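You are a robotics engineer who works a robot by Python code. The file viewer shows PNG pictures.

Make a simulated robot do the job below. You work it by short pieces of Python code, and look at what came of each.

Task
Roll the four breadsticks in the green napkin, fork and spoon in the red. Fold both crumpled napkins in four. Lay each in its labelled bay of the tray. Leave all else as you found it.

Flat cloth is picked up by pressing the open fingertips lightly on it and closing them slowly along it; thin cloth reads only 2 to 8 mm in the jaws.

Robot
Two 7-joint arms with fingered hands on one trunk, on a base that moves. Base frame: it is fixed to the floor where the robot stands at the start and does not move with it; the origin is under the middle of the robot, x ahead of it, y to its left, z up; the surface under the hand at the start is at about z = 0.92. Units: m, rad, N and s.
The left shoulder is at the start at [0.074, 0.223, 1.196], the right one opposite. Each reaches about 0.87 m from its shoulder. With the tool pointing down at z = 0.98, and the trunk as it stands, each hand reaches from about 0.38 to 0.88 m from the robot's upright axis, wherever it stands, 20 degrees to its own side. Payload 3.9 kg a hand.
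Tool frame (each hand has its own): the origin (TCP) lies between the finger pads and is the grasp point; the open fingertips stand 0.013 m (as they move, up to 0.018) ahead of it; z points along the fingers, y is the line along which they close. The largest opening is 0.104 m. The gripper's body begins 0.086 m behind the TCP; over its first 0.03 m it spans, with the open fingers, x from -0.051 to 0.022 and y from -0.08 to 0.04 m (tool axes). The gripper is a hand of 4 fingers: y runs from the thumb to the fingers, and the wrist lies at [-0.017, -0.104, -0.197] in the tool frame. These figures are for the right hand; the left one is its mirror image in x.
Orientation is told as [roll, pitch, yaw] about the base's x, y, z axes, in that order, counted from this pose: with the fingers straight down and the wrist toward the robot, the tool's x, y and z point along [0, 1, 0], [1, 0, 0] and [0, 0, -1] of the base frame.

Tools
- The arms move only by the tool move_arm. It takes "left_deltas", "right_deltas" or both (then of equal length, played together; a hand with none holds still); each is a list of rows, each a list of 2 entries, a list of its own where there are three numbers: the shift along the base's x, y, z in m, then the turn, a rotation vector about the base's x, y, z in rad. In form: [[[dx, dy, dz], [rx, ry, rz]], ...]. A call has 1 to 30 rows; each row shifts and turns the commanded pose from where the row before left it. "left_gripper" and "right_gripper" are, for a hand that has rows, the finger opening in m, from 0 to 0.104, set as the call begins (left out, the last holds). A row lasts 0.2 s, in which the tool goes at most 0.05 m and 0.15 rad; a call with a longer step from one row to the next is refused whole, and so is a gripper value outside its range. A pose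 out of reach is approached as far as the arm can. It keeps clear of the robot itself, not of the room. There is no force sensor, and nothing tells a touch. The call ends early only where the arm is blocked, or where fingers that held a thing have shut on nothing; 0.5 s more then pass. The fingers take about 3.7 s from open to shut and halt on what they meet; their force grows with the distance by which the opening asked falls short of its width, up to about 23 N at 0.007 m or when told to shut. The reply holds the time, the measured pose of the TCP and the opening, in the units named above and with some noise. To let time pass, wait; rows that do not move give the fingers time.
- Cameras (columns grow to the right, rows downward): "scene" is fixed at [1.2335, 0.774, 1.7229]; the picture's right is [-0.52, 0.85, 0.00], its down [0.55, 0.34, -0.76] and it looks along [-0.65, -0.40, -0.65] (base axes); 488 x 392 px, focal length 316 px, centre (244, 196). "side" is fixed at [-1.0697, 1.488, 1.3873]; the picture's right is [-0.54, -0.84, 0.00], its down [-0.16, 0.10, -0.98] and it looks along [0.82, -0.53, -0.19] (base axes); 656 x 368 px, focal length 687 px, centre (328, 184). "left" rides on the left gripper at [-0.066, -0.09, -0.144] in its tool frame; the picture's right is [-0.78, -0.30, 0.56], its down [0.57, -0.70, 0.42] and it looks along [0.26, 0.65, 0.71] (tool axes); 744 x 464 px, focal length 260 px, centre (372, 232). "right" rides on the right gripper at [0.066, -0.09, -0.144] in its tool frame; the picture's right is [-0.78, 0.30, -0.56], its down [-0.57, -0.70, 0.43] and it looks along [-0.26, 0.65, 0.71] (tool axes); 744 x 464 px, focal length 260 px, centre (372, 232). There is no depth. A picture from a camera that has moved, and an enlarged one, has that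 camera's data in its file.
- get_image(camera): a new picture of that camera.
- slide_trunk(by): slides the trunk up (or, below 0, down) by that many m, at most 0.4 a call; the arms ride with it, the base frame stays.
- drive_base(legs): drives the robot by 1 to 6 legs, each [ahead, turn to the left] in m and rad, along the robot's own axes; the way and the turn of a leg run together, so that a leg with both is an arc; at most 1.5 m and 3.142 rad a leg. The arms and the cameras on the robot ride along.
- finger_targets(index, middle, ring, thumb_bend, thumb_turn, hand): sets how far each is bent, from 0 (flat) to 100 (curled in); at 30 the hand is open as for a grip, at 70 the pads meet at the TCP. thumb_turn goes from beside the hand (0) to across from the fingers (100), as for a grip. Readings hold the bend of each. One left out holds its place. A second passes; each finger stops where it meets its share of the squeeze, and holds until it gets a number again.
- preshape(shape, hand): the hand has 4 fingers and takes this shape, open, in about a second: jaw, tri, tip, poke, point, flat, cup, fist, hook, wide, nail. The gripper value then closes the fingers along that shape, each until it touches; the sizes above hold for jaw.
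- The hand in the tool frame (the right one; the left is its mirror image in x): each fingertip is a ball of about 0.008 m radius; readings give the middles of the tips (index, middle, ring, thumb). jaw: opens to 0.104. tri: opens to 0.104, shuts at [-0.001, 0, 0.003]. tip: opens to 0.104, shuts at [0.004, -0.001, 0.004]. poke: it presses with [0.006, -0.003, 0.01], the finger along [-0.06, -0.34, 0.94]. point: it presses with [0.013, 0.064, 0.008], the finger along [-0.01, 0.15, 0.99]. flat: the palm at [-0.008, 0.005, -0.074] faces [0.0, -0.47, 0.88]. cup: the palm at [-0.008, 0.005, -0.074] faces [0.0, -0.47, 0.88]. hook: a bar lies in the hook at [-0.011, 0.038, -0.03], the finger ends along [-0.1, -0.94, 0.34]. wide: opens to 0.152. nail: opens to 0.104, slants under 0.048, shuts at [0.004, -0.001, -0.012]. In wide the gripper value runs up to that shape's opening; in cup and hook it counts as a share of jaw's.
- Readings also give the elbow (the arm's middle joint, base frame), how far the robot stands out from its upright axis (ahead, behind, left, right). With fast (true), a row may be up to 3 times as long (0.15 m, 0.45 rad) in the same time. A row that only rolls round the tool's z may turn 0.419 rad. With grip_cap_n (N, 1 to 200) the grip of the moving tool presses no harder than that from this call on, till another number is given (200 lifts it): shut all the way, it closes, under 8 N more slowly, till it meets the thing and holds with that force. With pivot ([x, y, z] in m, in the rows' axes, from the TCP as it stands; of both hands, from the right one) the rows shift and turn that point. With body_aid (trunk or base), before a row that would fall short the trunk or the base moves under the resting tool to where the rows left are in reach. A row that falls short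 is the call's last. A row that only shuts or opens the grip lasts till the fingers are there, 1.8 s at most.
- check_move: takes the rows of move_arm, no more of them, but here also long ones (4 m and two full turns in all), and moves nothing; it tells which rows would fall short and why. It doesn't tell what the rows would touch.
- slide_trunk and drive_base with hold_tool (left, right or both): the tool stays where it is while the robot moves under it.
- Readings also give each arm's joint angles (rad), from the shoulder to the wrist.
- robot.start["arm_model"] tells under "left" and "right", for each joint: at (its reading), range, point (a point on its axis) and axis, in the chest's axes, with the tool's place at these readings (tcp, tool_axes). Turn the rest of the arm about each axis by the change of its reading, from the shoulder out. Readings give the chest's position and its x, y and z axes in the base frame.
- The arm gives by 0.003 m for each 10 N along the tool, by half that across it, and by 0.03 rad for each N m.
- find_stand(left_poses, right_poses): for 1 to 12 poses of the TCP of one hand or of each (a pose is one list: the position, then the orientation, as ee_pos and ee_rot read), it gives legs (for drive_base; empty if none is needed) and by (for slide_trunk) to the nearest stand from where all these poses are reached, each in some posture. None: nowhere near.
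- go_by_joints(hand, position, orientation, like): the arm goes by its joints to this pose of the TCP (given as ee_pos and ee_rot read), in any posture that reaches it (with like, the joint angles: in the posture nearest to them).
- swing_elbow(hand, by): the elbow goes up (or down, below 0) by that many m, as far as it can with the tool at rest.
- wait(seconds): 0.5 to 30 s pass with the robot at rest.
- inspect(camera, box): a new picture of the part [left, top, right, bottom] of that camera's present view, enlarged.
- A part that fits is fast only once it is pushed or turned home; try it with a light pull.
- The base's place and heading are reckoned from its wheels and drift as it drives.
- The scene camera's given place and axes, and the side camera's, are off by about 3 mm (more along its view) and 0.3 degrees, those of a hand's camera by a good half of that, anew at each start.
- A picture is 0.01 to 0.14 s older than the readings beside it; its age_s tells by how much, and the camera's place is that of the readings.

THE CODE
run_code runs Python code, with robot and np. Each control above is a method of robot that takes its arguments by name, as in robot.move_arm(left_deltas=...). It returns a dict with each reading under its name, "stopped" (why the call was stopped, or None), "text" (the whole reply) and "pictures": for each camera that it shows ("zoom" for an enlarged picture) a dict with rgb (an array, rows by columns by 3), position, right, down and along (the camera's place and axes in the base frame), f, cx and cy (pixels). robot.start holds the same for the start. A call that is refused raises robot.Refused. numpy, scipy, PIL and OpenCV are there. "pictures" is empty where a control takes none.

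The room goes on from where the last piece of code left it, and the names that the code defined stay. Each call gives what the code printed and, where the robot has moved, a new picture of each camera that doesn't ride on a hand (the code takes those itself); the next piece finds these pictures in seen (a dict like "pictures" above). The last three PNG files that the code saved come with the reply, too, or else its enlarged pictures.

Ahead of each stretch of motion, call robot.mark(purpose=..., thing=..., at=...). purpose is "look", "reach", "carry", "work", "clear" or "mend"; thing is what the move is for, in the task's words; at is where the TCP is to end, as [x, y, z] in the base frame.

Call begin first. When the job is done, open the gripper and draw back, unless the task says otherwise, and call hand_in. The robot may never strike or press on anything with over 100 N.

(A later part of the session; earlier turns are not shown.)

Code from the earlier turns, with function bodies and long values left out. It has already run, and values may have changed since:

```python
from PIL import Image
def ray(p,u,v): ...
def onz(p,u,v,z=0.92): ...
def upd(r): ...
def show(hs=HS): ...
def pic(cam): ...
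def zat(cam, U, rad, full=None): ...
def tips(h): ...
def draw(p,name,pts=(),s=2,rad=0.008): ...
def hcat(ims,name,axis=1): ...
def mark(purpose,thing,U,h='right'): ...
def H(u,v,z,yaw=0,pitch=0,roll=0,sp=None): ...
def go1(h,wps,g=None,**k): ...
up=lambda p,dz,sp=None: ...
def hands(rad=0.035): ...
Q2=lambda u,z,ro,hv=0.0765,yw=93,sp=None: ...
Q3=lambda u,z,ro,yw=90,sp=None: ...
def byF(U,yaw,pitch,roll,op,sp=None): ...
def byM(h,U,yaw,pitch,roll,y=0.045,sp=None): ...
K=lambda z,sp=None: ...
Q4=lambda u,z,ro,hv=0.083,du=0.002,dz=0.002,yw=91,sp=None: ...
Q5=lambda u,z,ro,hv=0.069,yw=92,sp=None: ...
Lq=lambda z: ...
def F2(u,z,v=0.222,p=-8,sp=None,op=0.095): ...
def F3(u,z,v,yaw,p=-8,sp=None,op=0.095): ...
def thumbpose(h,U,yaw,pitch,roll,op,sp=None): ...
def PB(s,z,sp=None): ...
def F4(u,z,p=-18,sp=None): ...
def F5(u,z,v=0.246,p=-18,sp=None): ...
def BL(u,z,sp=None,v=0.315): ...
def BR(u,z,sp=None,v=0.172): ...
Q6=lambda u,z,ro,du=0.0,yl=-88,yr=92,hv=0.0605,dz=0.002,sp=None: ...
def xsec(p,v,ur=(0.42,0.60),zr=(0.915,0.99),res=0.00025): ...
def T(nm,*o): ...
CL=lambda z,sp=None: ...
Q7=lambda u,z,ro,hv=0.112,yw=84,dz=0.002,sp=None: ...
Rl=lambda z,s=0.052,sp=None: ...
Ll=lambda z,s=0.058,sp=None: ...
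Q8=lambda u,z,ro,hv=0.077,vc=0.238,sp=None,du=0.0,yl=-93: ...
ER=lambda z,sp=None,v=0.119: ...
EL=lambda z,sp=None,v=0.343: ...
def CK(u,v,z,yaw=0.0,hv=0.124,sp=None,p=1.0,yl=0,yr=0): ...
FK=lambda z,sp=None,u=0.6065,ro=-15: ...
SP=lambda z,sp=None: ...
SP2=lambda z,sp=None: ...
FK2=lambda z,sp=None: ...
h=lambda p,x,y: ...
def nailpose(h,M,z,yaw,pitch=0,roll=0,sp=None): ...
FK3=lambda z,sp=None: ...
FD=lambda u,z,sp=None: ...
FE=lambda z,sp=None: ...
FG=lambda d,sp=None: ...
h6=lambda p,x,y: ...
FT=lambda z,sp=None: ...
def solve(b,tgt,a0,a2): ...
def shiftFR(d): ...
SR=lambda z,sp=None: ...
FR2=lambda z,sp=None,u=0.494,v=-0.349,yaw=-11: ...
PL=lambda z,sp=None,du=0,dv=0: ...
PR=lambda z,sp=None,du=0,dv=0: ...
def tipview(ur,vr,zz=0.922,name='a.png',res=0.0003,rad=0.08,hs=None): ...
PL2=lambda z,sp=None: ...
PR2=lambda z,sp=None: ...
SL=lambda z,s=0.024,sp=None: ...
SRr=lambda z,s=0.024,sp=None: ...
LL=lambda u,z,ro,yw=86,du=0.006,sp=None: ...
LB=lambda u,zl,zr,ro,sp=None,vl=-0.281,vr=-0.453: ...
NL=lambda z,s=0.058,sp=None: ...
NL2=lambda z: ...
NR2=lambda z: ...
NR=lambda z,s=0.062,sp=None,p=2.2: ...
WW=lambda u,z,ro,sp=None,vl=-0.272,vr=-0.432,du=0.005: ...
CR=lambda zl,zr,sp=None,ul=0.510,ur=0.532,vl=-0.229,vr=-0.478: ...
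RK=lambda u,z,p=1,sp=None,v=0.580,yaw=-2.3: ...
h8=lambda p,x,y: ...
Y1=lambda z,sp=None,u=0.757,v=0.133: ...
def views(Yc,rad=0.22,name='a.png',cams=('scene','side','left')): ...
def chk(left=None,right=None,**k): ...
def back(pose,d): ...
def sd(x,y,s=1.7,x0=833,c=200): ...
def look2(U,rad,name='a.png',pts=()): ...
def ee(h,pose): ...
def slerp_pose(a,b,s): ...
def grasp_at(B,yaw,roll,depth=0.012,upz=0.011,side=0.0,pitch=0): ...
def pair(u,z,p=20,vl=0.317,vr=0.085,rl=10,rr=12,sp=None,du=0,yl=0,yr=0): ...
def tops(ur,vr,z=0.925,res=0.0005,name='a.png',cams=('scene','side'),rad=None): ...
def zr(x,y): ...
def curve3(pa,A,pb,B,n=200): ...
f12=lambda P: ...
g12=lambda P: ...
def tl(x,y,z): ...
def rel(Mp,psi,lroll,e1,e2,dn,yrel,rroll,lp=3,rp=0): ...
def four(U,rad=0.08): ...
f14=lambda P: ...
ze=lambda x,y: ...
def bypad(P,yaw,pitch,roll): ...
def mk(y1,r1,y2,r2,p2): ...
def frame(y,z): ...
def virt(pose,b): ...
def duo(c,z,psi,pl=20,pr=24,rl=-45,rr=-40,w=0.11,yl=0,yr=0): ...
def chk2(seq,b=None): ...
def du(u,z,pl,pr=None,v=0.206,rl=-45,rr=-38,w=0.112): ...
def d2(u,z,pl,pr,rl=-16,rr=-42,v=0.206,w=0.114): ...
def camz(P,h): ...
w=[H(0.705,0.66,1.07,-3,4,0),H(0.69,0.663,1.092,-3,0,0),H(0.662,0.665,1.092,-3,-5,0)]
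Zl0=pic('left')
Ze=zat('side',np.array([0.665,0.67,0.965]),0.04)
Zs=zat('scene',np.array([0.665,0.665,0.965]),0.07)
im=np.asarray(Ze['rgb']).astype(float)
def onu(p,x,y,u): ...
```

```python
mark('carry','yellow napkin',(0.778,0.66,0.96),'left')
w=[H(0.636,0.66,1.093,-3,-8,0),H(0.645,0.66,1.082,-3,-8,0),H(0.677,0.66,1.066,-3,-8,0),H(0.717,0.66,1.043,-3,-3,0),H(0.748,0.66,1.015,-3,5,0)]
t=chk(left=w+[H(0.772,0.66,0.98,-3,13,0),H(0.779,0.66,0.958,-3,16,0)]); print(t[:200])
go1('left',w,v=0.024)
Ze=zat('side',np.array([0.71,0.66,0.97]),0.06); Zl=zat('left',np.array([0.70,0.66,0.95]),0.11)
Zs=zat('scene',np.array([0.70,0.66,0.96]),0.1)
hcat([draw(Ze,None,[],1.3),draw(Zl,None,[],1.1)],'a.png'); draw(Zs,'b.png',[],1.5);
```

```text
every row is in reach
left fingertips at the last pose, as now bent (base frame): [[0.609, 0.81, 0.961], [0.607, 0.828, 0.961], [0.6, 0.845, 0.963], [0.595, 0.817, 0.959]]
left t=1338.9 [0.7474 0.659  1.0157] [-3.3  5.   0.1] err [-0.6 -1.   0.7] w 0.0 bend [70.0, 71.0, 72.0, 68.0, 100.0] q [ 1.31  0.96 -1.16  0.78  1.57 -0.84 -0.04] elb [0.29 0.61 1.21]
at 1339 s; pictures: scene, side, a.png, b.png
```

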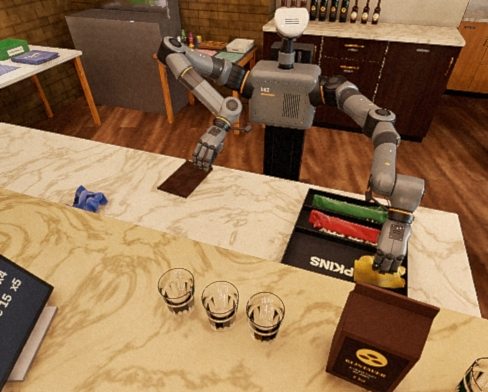

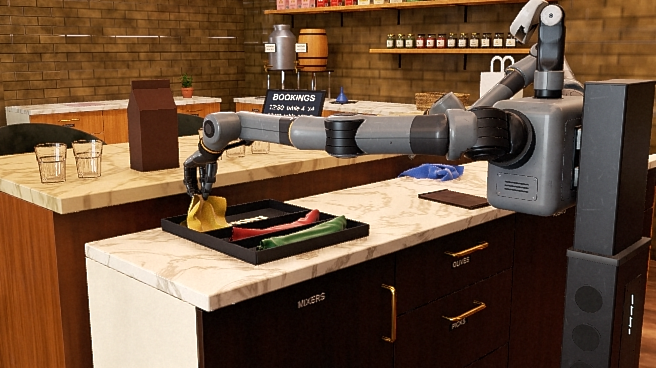

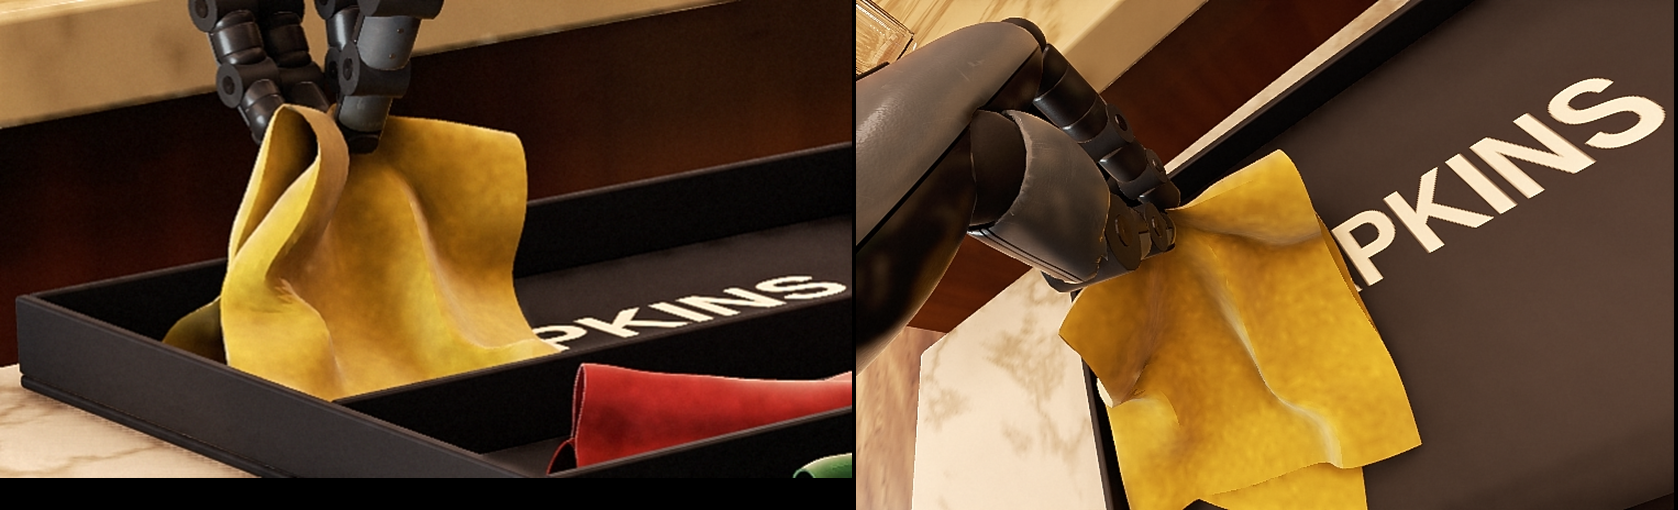

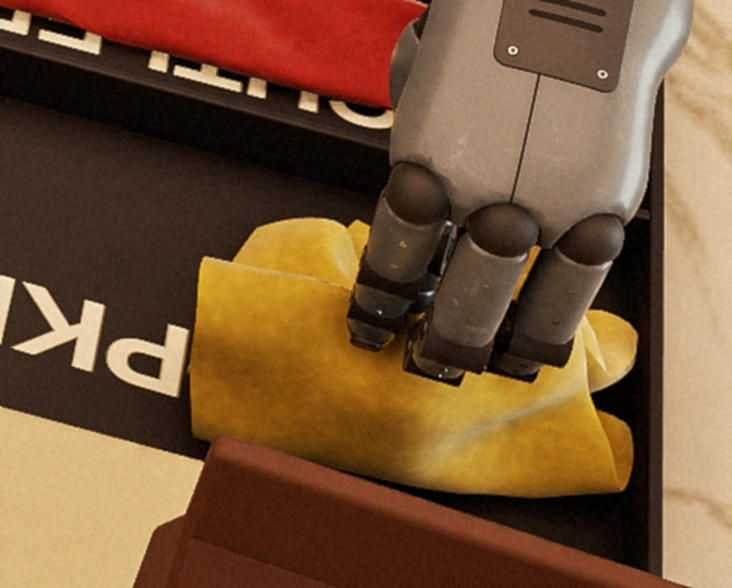

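```python
T('lobe',(Zs,622/1.5,480/1.5),(Ze,168/1.3,340/1.3))
print('L4 right corner',onz(Zl,(1420-856)/1.1,445/1.1,0.93).round(3))
w=[H(0.772,0.659,0.99,-3,13,0),H(0.782,0.658,0.972,-3,17,0)]
print(chk(left=w)[:100])
go1('left',w,v=0.02)
Ze=zat('side',np.array([0.72,0.66,0.96]),0.06); Zl=pic('left')
Zs=zat('scene',np.array([0.70,0.66,0.95]),0.1)
hcat([draw(Ze,None,[],1.3),draw(Zs,None,[],1.3)],'a.png'); draw(Zl,'b.png',[],1.7);
```

```text
lobe [0.7387 0.7436 0.9458] [0.9 0.9]
L4 right corner [0.653 0.629 0.93 ]
every row is in reach
left fingertips at the last pose, as now bent (base frame): [[0.612, 0.809, 0.
left t=1340.6 [0.7802 0.6583 0.9725] [-2.7 17.2  0. ] err [-1.8  0.3  0.5] w 0.0 bend [70.0, 71.0, 72.0, 68.0, 100.0] q [ 1.19  0.9  -1.11  0.75  1.53 -0.53 -0.06] elb [0.29 0.61 1.17]
at 1341 s; pictures: scene, side, a.png, b.png
```

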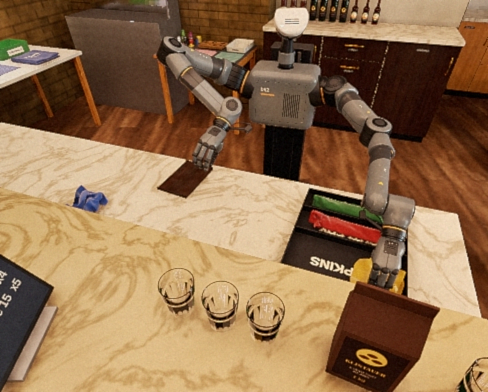

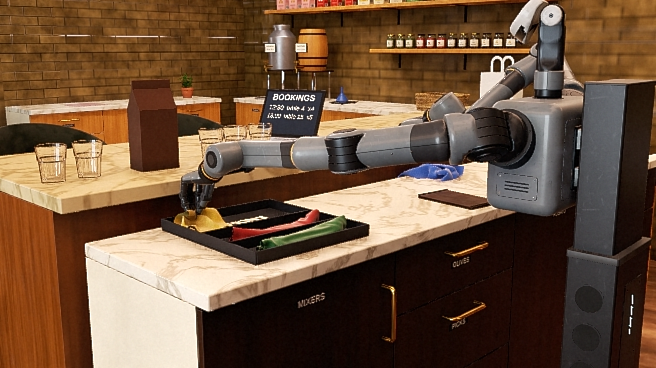

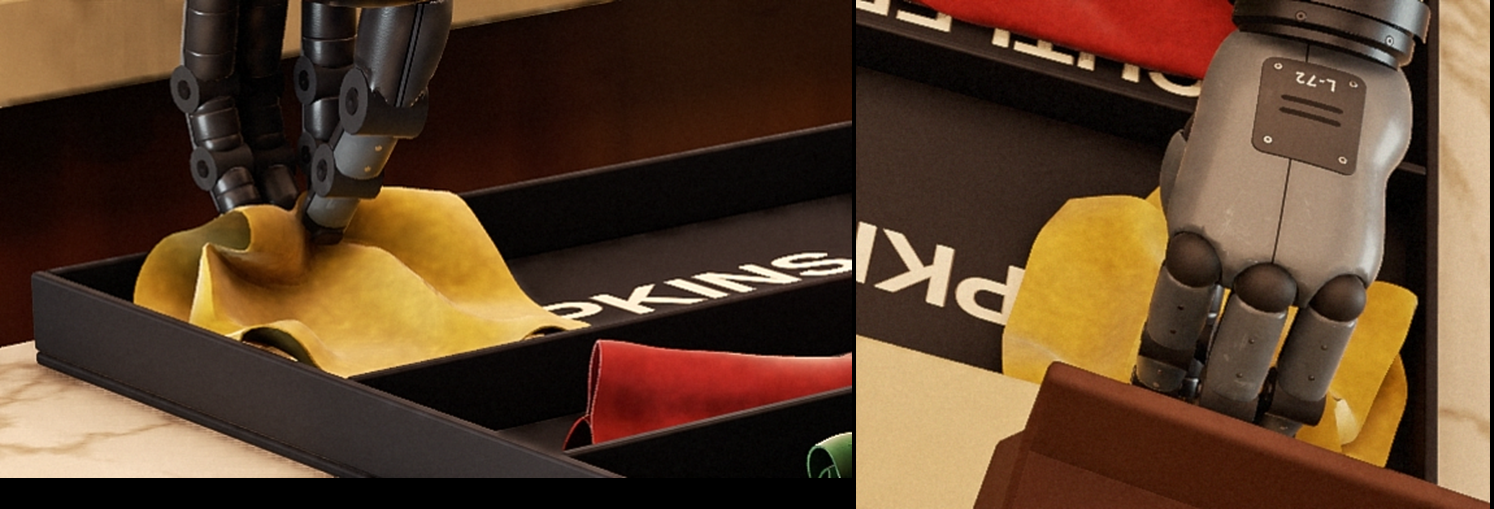

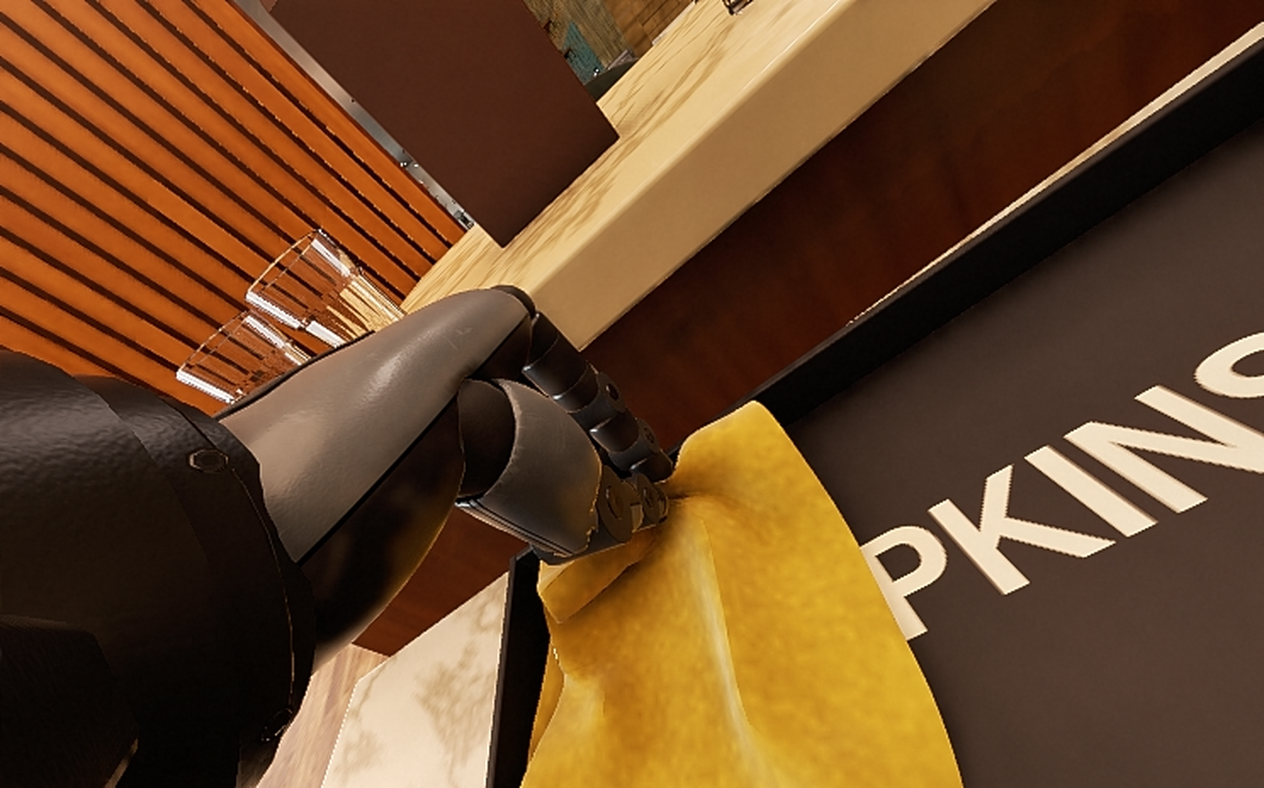

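```python
mark('clear','yellow napkin',(0.71,0.65,1.06),'left')
go1('left',[H(0.78,0.658,0.974,-3,17,0)],g=0.022,n=3)
w=[H(0.781,0.658,1.0,-3,16,0),H(0.765,0.655,1.035,-3,12,0),H(0.72,0.62,1.06,-3,5,0)]
go1('left',w,v=0.026)
Ze=zat('side',np.array([0.72,0.66,0.95]),0.06); Zl=pic('left')
Zs=zat('scene',np.array([0.70,0.66,0.94]),0.1)
hcat([draw(Ze,None,[],1.3),draw(Zs,None,[],1.3)],'a.png'); draw(Zl,'b.png',[],1.7);
```

```text
left t=1342.1 [0.7793 0.6584 0.975 ] [-2.7 17.2  0.1] err [-0.7  0.4  1. ] w 0.0205 bend [61.0, 61.0, 62.0, 62.0, 100.0] q [ 1.19  0.92 -1.11  0.77  1.52 -0.53 -0.04] elb [0.29 0.61 1.17]
left t=1344.1 [0.7194 0.6193 1.061 ] [-3.   4.9  0. ] err [-0.6 -0.7  1. ] w 0.0205 bend [61.0, 61.0, 62.0, 62.0, 100.0] q [ 1.34  1.17 -1.22  1.18  1.48 -0.87  0.26] elb [0.25 0.65 1.24]
at 1344 s; pictures: scene, side, a.png, b.png
```

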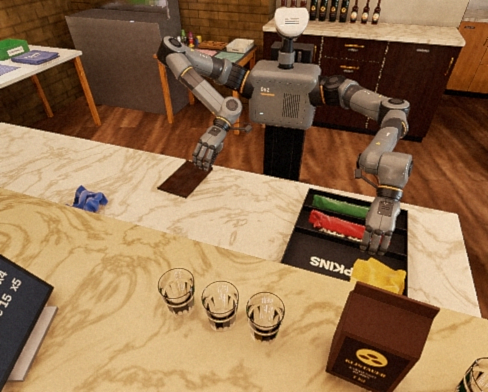

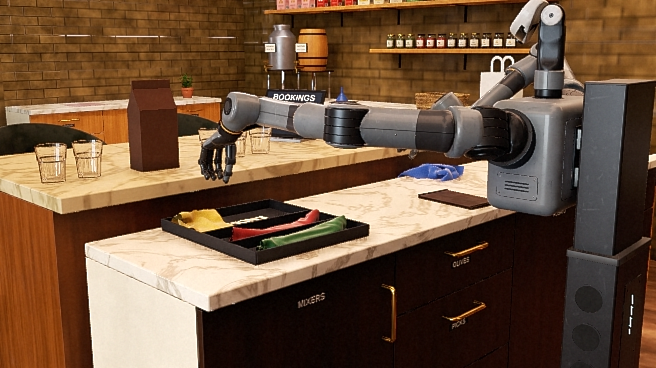

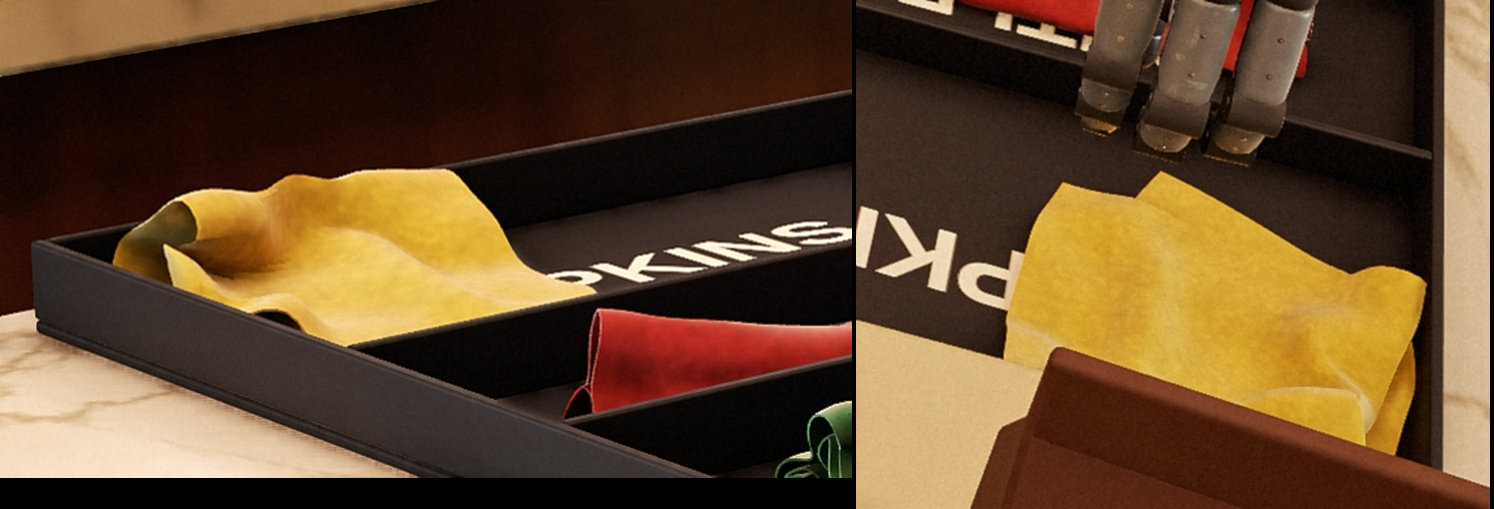

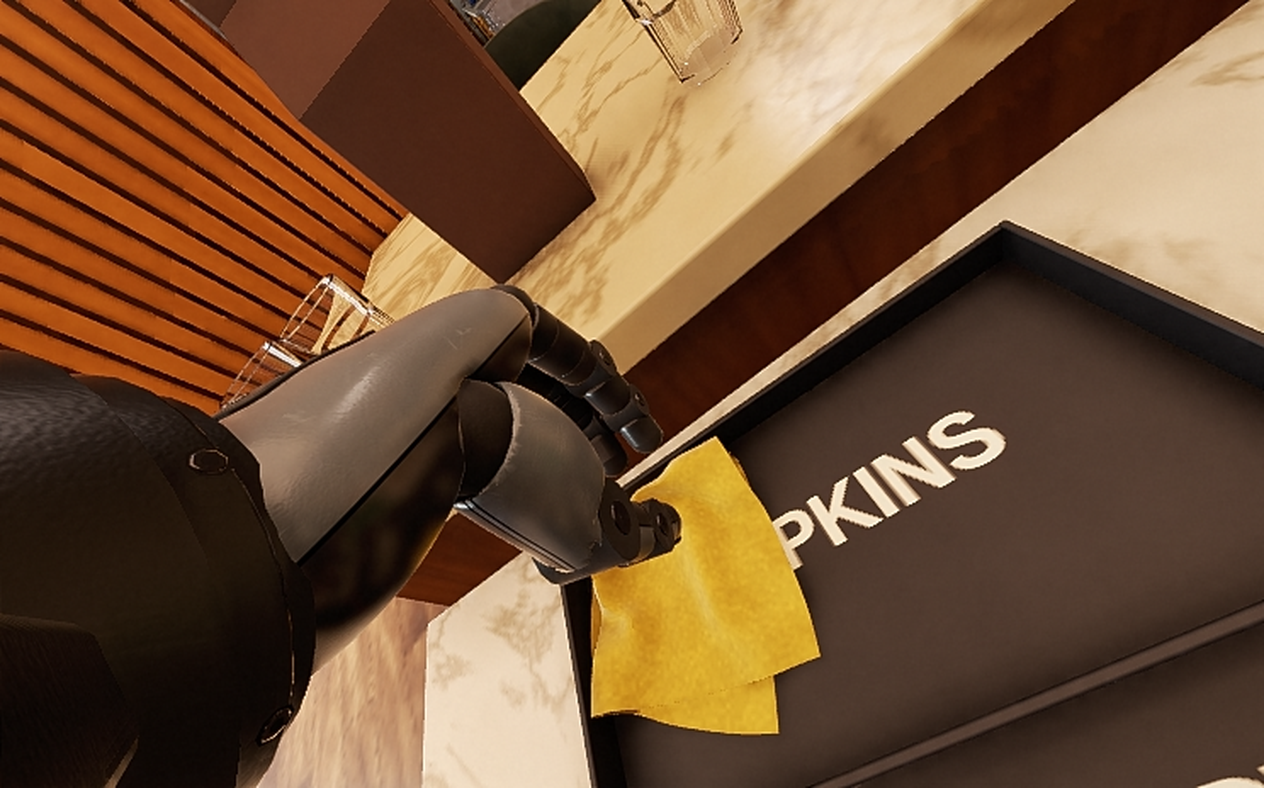

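```python
T('fold right',(Zl,717/1.7,438/1.7),(Ze,452/1.3,170/1.3))
T('fold left curl',(Zs,(1362-856)/1.3,400/1.3),(Ze,196/1.3,238/1.3))
T('L4 right',(Zl,819/1.7,656/1.7),(Zs,(1063-856)/1.3,184/1.3))
T('L3 right',(Zl,778/1.7,733/1.7),(Zs,(1160-856)/1.3,172/1.3))
T('near left',(Zl,592/1.7,716/1.7),(Zs,(1424-856)/1.3,280/1.3))
Ze=zat('side',np.array([0.76,0.68,0.95]),0.04); Zl2=zat('left',np.array([0.74,0.67,0.94]),0.08)
im=np.asarray(Ze['rgb']).astype(float); Image.fromarray((255*(im/255)**0.65).astype(np.uint8)).resize((1312,736)).save('a.png'); draw(Zl2,'b.png',[],1.5);
Zr2=zat('right',np.array([0.74,0.67,0.94]),0.1); draw(Zr2,'c.png',[],1.2);
```

```text
fold right [0.7921 0.5996 0.9528] [2.5 2.5]
fold left curl [0.7581 0.7249 0.9551] [0.3 0.3]
L4 right [0.6659 0.6193 0.9264] [0. 0.]
L3 right [0.6462 0.6569 0.9261] [0. 0.]
near left [0.689  0.7504 0.9491] [0.2 0.2]
at 1344 s; pictures: a.png, b.png, c.png
```

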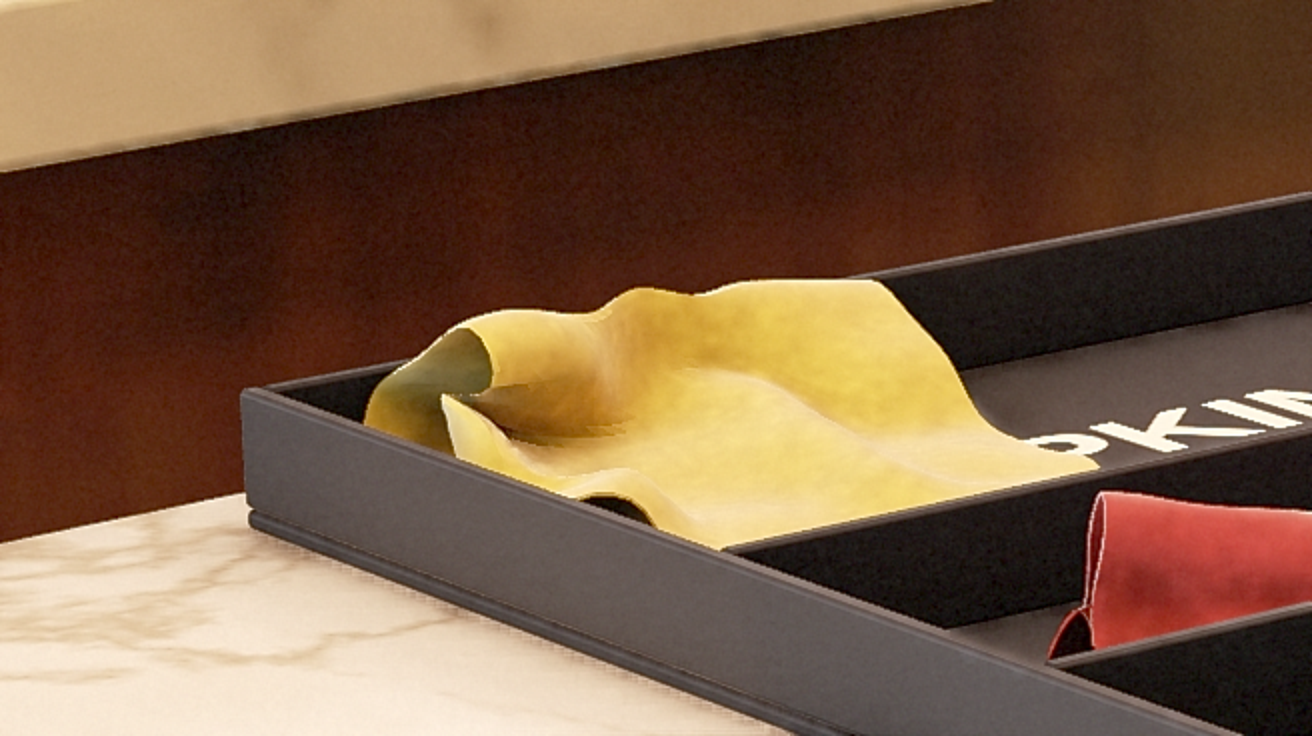

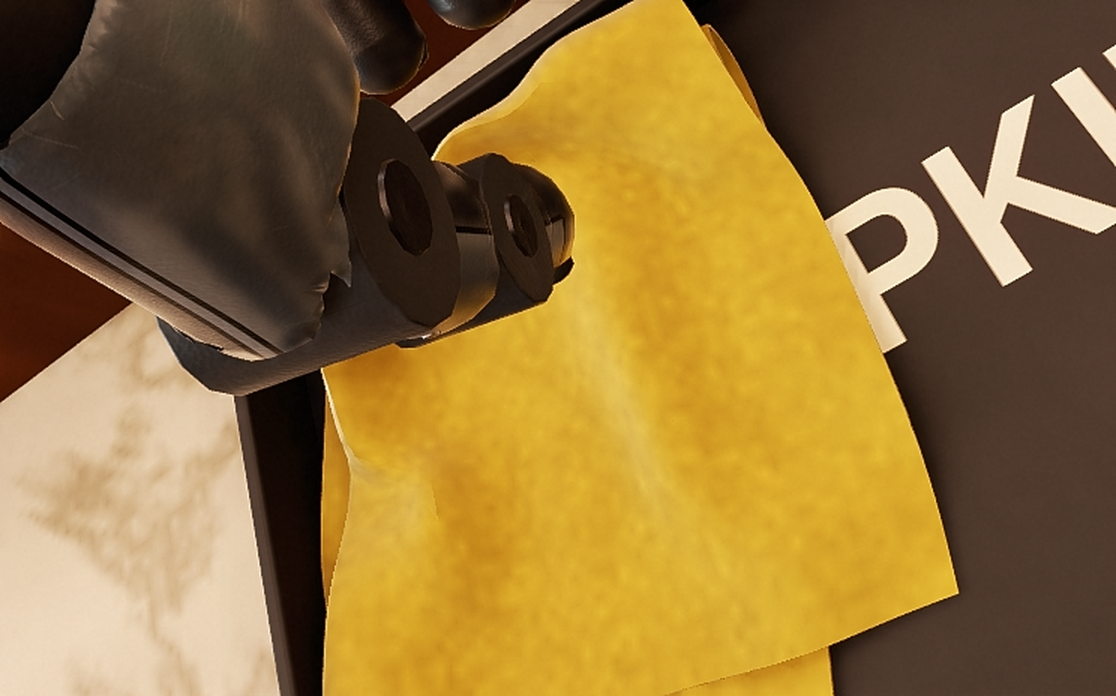

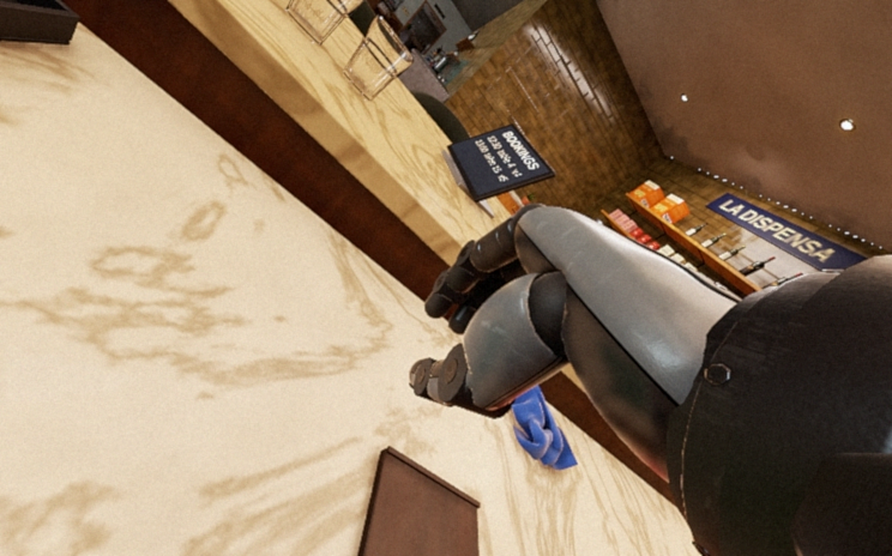

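```python
mark('work','yellow napkin',(0.695,0.688,0.94),'left')
A=H(0.720,0.700,0.9385,-8,6,-1.5); B=H(0.694,0.686,0.9385,1,6,-1.5)
w=[H(0.70,0.69,1.0,-7,6,-1.5),H(0.708,0.70,0.962,-8,6,-1.5),H(0.719,0.70,0.948,-8,6,-1.5)]
print(chk(left=w+[A,B])[:120])
go1('left',w,g=0.0,v=0.026)
go1('left',[A],v=0.01)
Ze=zat('side',np.array([0.73,0.68,0.95]),0.05); i1=draw(Ze,None,[],1.3)
go1('left',[B],v=0.009)
Ze=zat('side',np.array([0.73,0.68,0.95]),0.05); i2=draw(Ze,None,[],1.3)
hcat([i1,i2],'a.png')
Zs=zat('scene',np.array([0.70,0.66,0.94]),0.1); Zl=pic('left')
hcat([draw(Zs,None,[],1.4),draw(Zl,None,[],1.2)],'b.png')
```

```text
every row is in reach
left fingertips at the last pose, as now bent (base frame): [[0.537, 0.82, 0.943], [0.532, 0.838, 
left t=1346.5 [0.718  0.6996 0.9489] [-8.1  6.1 -1.5] err [-1.  -0.4  0.9] w 0.0 bend [71.0, 71.0, 72.0, 70.0, 100.0] q [ 1.16  0.98 -1.05  0.71  1.74 -0.79 -0.35] elb [0.28 0.62 1.18]
left t=1347.2 [0.719  0.6994 0.9439] [-8.   6.3 -1.4] err [-1.  -0.6  5.4] w 0.0 bend [71.0, 71.0, 72.0, 70.0, 100.0] q [ 1.16  0.95 -1.04  0.66  1.74 -0.79 -0.38] elb [0.28 0.62 1.18]
left t=1348.4 [0.6947 0.6857 0.9428] [ 0.9  6.2 -1.2] err [ 0.7 -0.3  4.3] w 0.0 bend [70.0, 71.0, 72.0, 70.0, 100.0] q [ 1.12  1.2  -1.26  1.16  1.49 -0.61  0.24] elb [0.23 0.67 1.19]
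at 1349 s; pictures: scene, side, a.png, b.png
```

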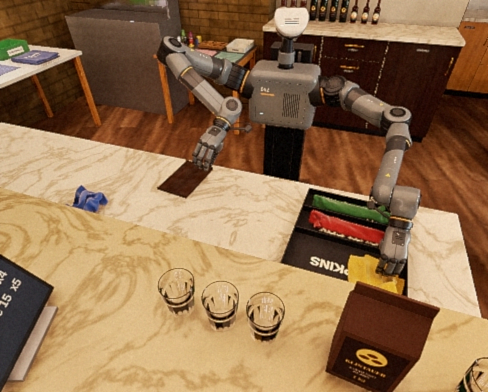

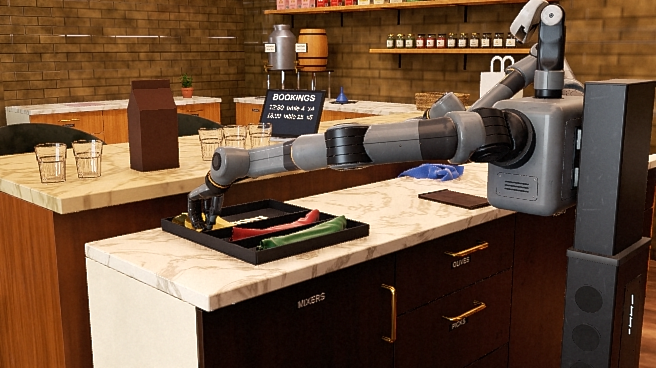

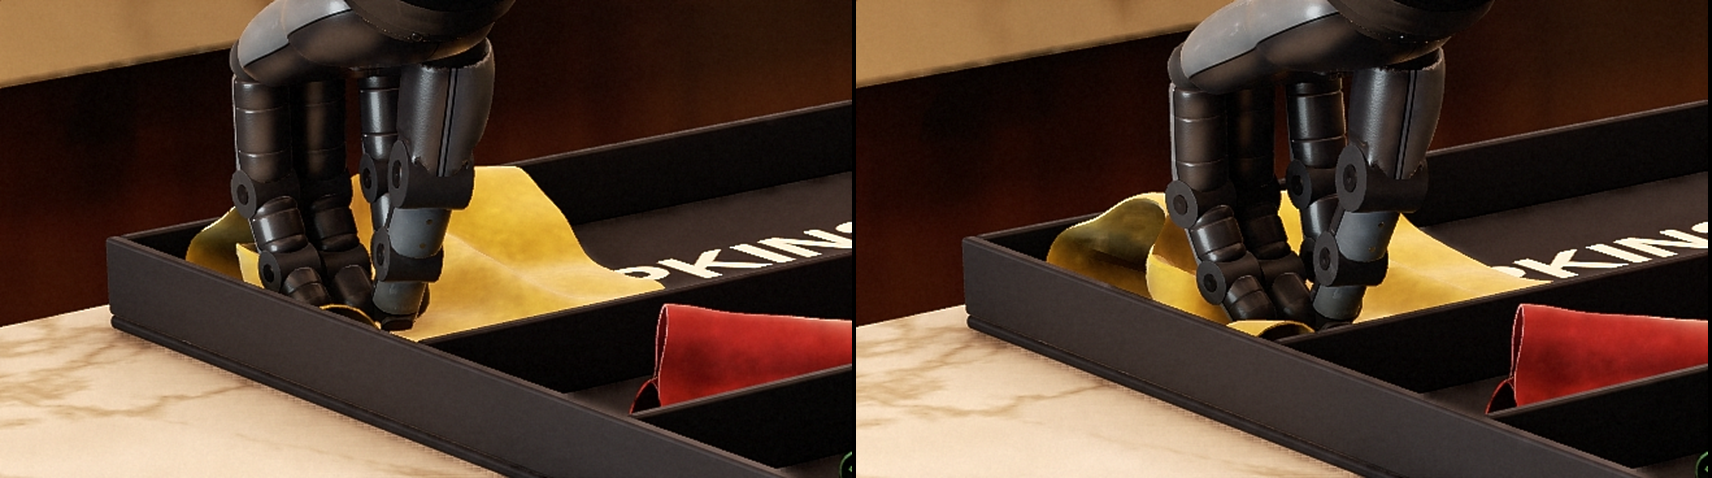

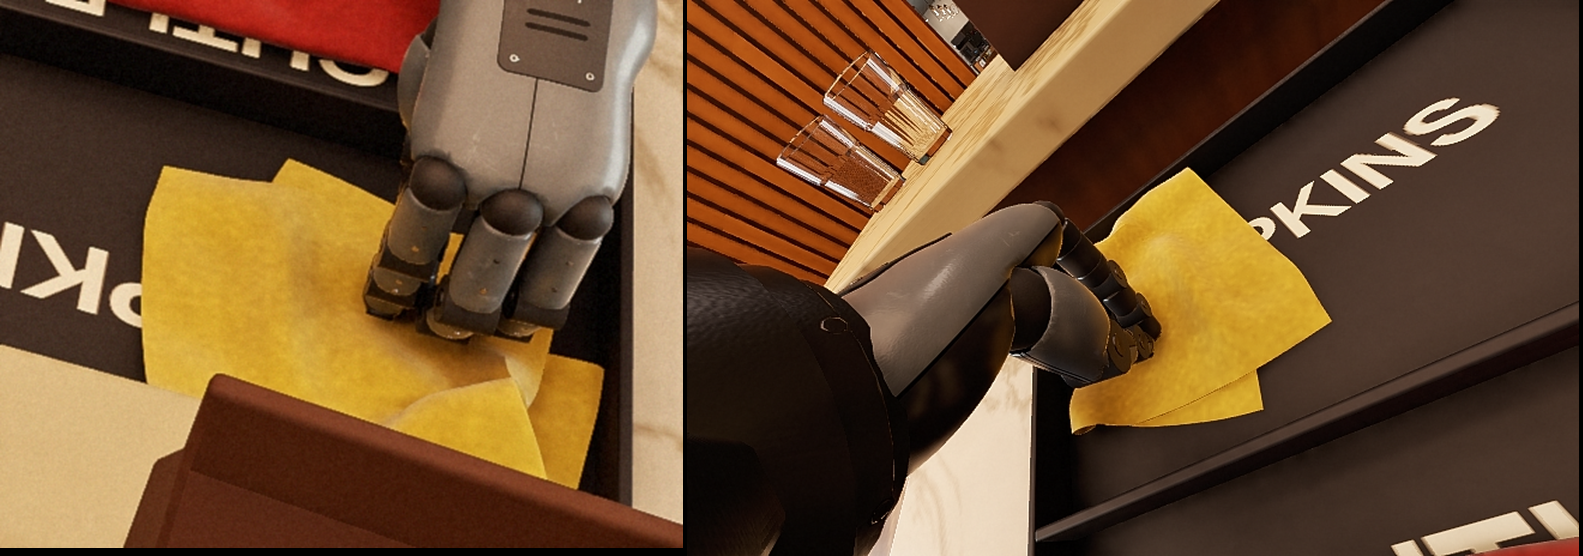

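```python
for nm,x,y,z in [('bottom left corner',602,365,0.93),('bottom left edge',582,485,0.935),('bottom near edge',550,355,0.928),('curl',515,378,0.955),('L4',162,167,0.927),('L3',289,159,0.927)]:
    print(nm,onz(Zs,x/1.4,y/1.4,z).round(4))
print('near left',onz(Zl,(1075-687)/1.2,432/1.2,0.94).round(4))
T('fold right',(Zl,(1187-687)/1.2,168/1.2),(Ze,(1420-856)/1.3,195/1.3))
Ze2=zat('side',np.array([0.75,0.69,0.95]),0.035)
im=np.asarray(Ze2['rgb']).astype(float); Image.fromarray((255*(im/255)**0.65).astype(np.uint8)).resize((1312,736)).save('a.png')
```

```text
bottom left corner [0.7026 0.7526 0.93  ]
bottom left edge [0.7608 0.7428 0.935 ]
bottom near edge [0.7024 0.7357 0.928 ]
curl [0.7391 0.7158 0.955 ]
L4 [0.6584 0.5958 0.927 ]
L3 [0.6385 0.6421 0.927 ]
near left [0.6667 0.7395 0.94  ]
fold right [0.77   0.6031 0.9545] [11.1 11.1]
at 1351 s; pictures: a.png
```

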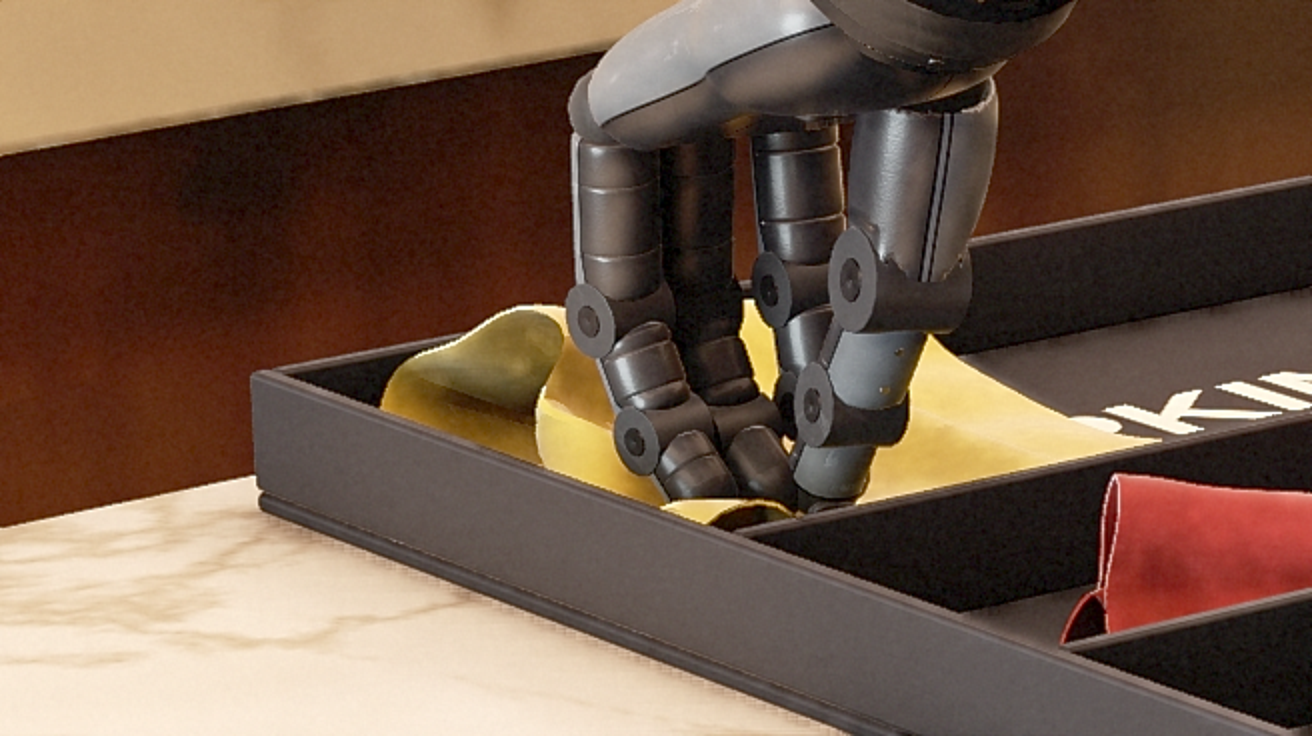

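```python
mark('mend','yellow napkin',(0.716,0.735,0.94),'left')
go1('left',[H(0.698,0.671,0.940,1,6,-1.5)],v=0.009)
go1('left',[H(0.698,0.673,0.96,1,8,0),H(0.70,0.70,0.995,0,16,8)],v=0.025)
r=robot.preshape(shape='poke',hand='left'); upd(r); 
print(tips('left').round(4)); show()
Zs=zat('scene',np.array([0.70,0.68,0.94]),0.08); Zl=pic('left'); Ze=zat('side',np.array([0.73,0.69,0.96]),0.05)
hcat([draw(Zs,None,[],1.5),draw(Ze,None,[],1.4)],'a.png'); draw(Zl,'b.png',[],1.7);
```

```text
left t=1352.2 [0.6971 0.672  0.9426] [ 0.9  6.  -1.2] err [-0.9  1.   2.6] w 0.0 bend [70.0, 72.0, 72.0, 70.0, 100.0] q [ 1.13  1.19 -1.27  1.18  1.44 -0.61  0.3 ] elb [0.23 0.67 1.19]
left t=1353.3 [0.6994 0.6995 0.9954] [-0.2 15.9  8.1] err [-0.6 -0.5  0.4] w 0.0 bend [70.0, 71.0, 71.0, 70.0, 100.0] q [ 1.12  1.34 -1.31  1.36  1.06 -0.48  0.6 ] elb [0.2  0.69 1.21]
[[0.6948 0.6945 0.9923]
 [0.6842 0.7046 1.039 ]
 [0.6787 0.7229 1.0451]
 [0.6935 0.6769 1.0265]]
left t=1354.9 [0.6995 0.6997 0.9962] [-0.2 15.9  8.1] err [-0.5 -0.3  1.2] w 0.0 bend [73.0, 92.0, 92.0, 100.0, 85.0] q [ 1.12  1.34 -1.31  1.36  1.06 -0.48  0.59] elb [0.2  0.69 1.21]
right t=1354.9 [0.5479 0.0598 1.0802] [ -4.9  22.  -10.2] err [-1.2  0.2  0.2] w 0.026 bend [60.0, 60.0, 60.0, 60.0, 100.0] q [ 2.06  1.34 -2.14  2.42  0.61 -1.29  1.87] elb [ 0.24 -0.2   1.36]
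at 1355 s; pictures: scene, side, a.png, b.png
```

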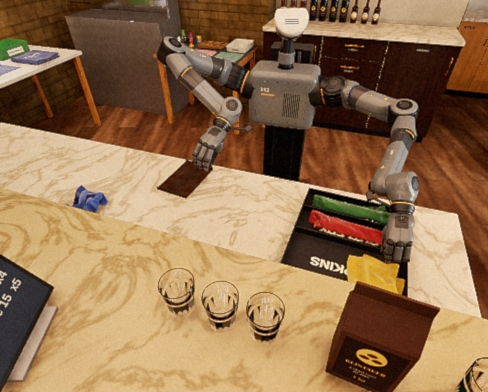

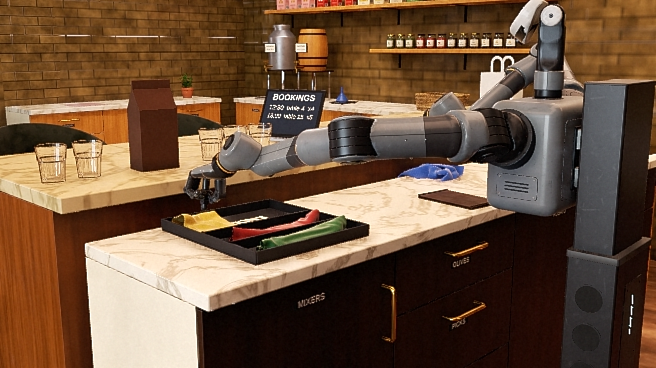

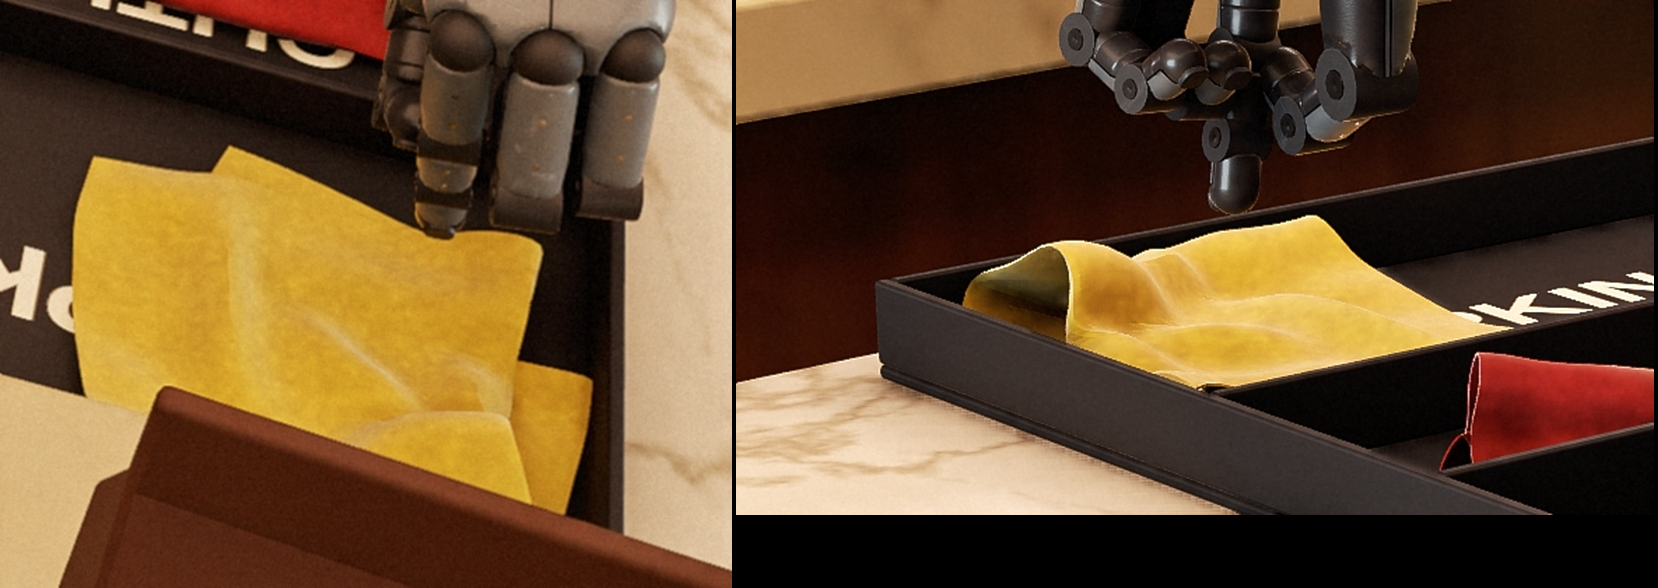

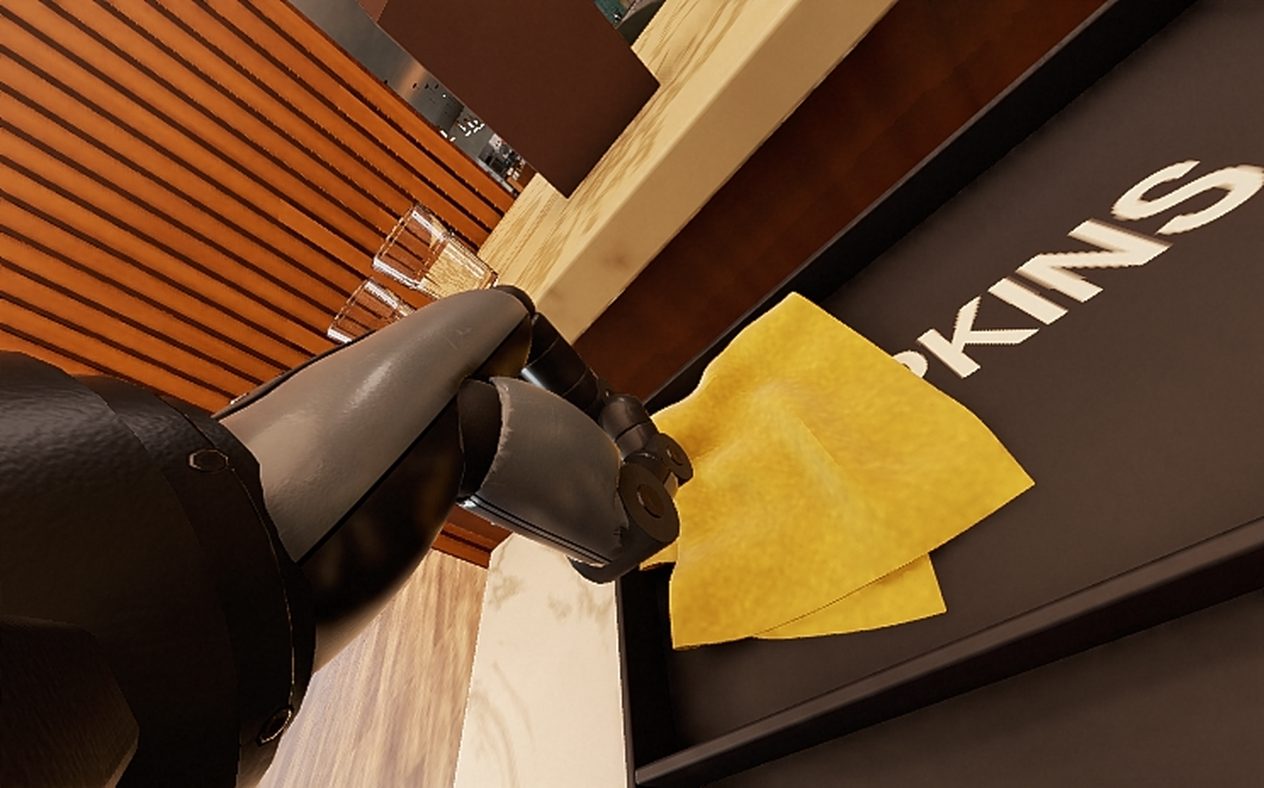

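```python
T('bottom left corner',(Zs,592/1.5,379/1.5),(Zl,641/1.7,569/1.7))
T('top left corner',(Zs,541/1.5,245/1.5),(Zl,674/1.7,649/1.7))
T('L4',(Zs,94/1.5,157/1.5),(Zl,1034/1.7,483/1.7))
T('L3',(Zs,230/1.5,146/1.5),(Zl,945/1.7,612/1.7))
T('fold right',(Ze,(1312-736)/1.4,215/1.4),(Zl,793/1.7,291/1.7))
T('tip',(Zs,438/1.5,215/1.5),(Ze,(1234-736)/1.4,189/1.4))
for nm,x,y,z in [('top left edge',520,360,0.932),('top left edge2',510,415,0.935),('bottom left edge',572,512,0.932),('wall top in',614,300,0.9495),('wall top in',614,500,0.9495)]:
    print(nm,onz(Zs,x/1.5,y/1.5,z).round(4))
```

```text
bottom left corner [0.7111 0.7512 0.94  ] [1.3 1.3]
top left corner [0.6637 0.7356 0.944 ] [1.3 1.3]
L4 [0.6605 0.5936 0.9278] [1.5 1.5]
L3 [0.6395 0.6386 0.9279] [1.5 1.5]
fold right [0.7918 0.6043 0.9517] [3.6 3.6]
tip [0.7031 0.6914 0.9873] [1.5 1.5]
top left edge [0.7051 0.7306 0.932 ]
top left edge2 [0.7308 0.7263 0.935 ]
bottom left edge [0.7595 0.7449 0.932 ]
wall top in [0.6854 0.7546 0.9495]
wall top in [0.7645 0.7516 0.9495]
at 1355 s; pictures: none, as the robot has not moved
```

```python
A=H(0.7235,0.7465,0.9378,0,16,10); B=H(0.686,0.741,0.9378,0,16,10)
print(chk(left=[up(A,0.04),A,B])[:100])
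go1('left',[up(A,0.04),up(A,0.014)],v=0.025)
Zs=zat('scene',np.array([0.70,0.70,0.94]),0.07); i1=draw(Zs,None,[],1.3); Ze=zat('side',np.array([0.73,0.69,0.96]),0.05)
hcat([i1,draw(Ze,None,[],1.4)],'a.png'); draw(pic('left'),'b.png',[],1.5);
```

```text
every row is in reach
left fingertips at the last pose, as now bent (base frame): [[0.492, 0.868, 0.
left t=1356.3 [0.7229 0.746  0.953 ] [-0.3 16.2 10.2] err [-0.6 -0.5  1.2] w 0.0 bend [72.0, 93.0, 95.0, 100.0, 95.0] q [ 1.11  1.17 -1.34  1.04  1.23 -0.39  0.34] elb [0.23 0.66 1.19]
at 1356 s; pictures: scene, side, a.png, b.png
```

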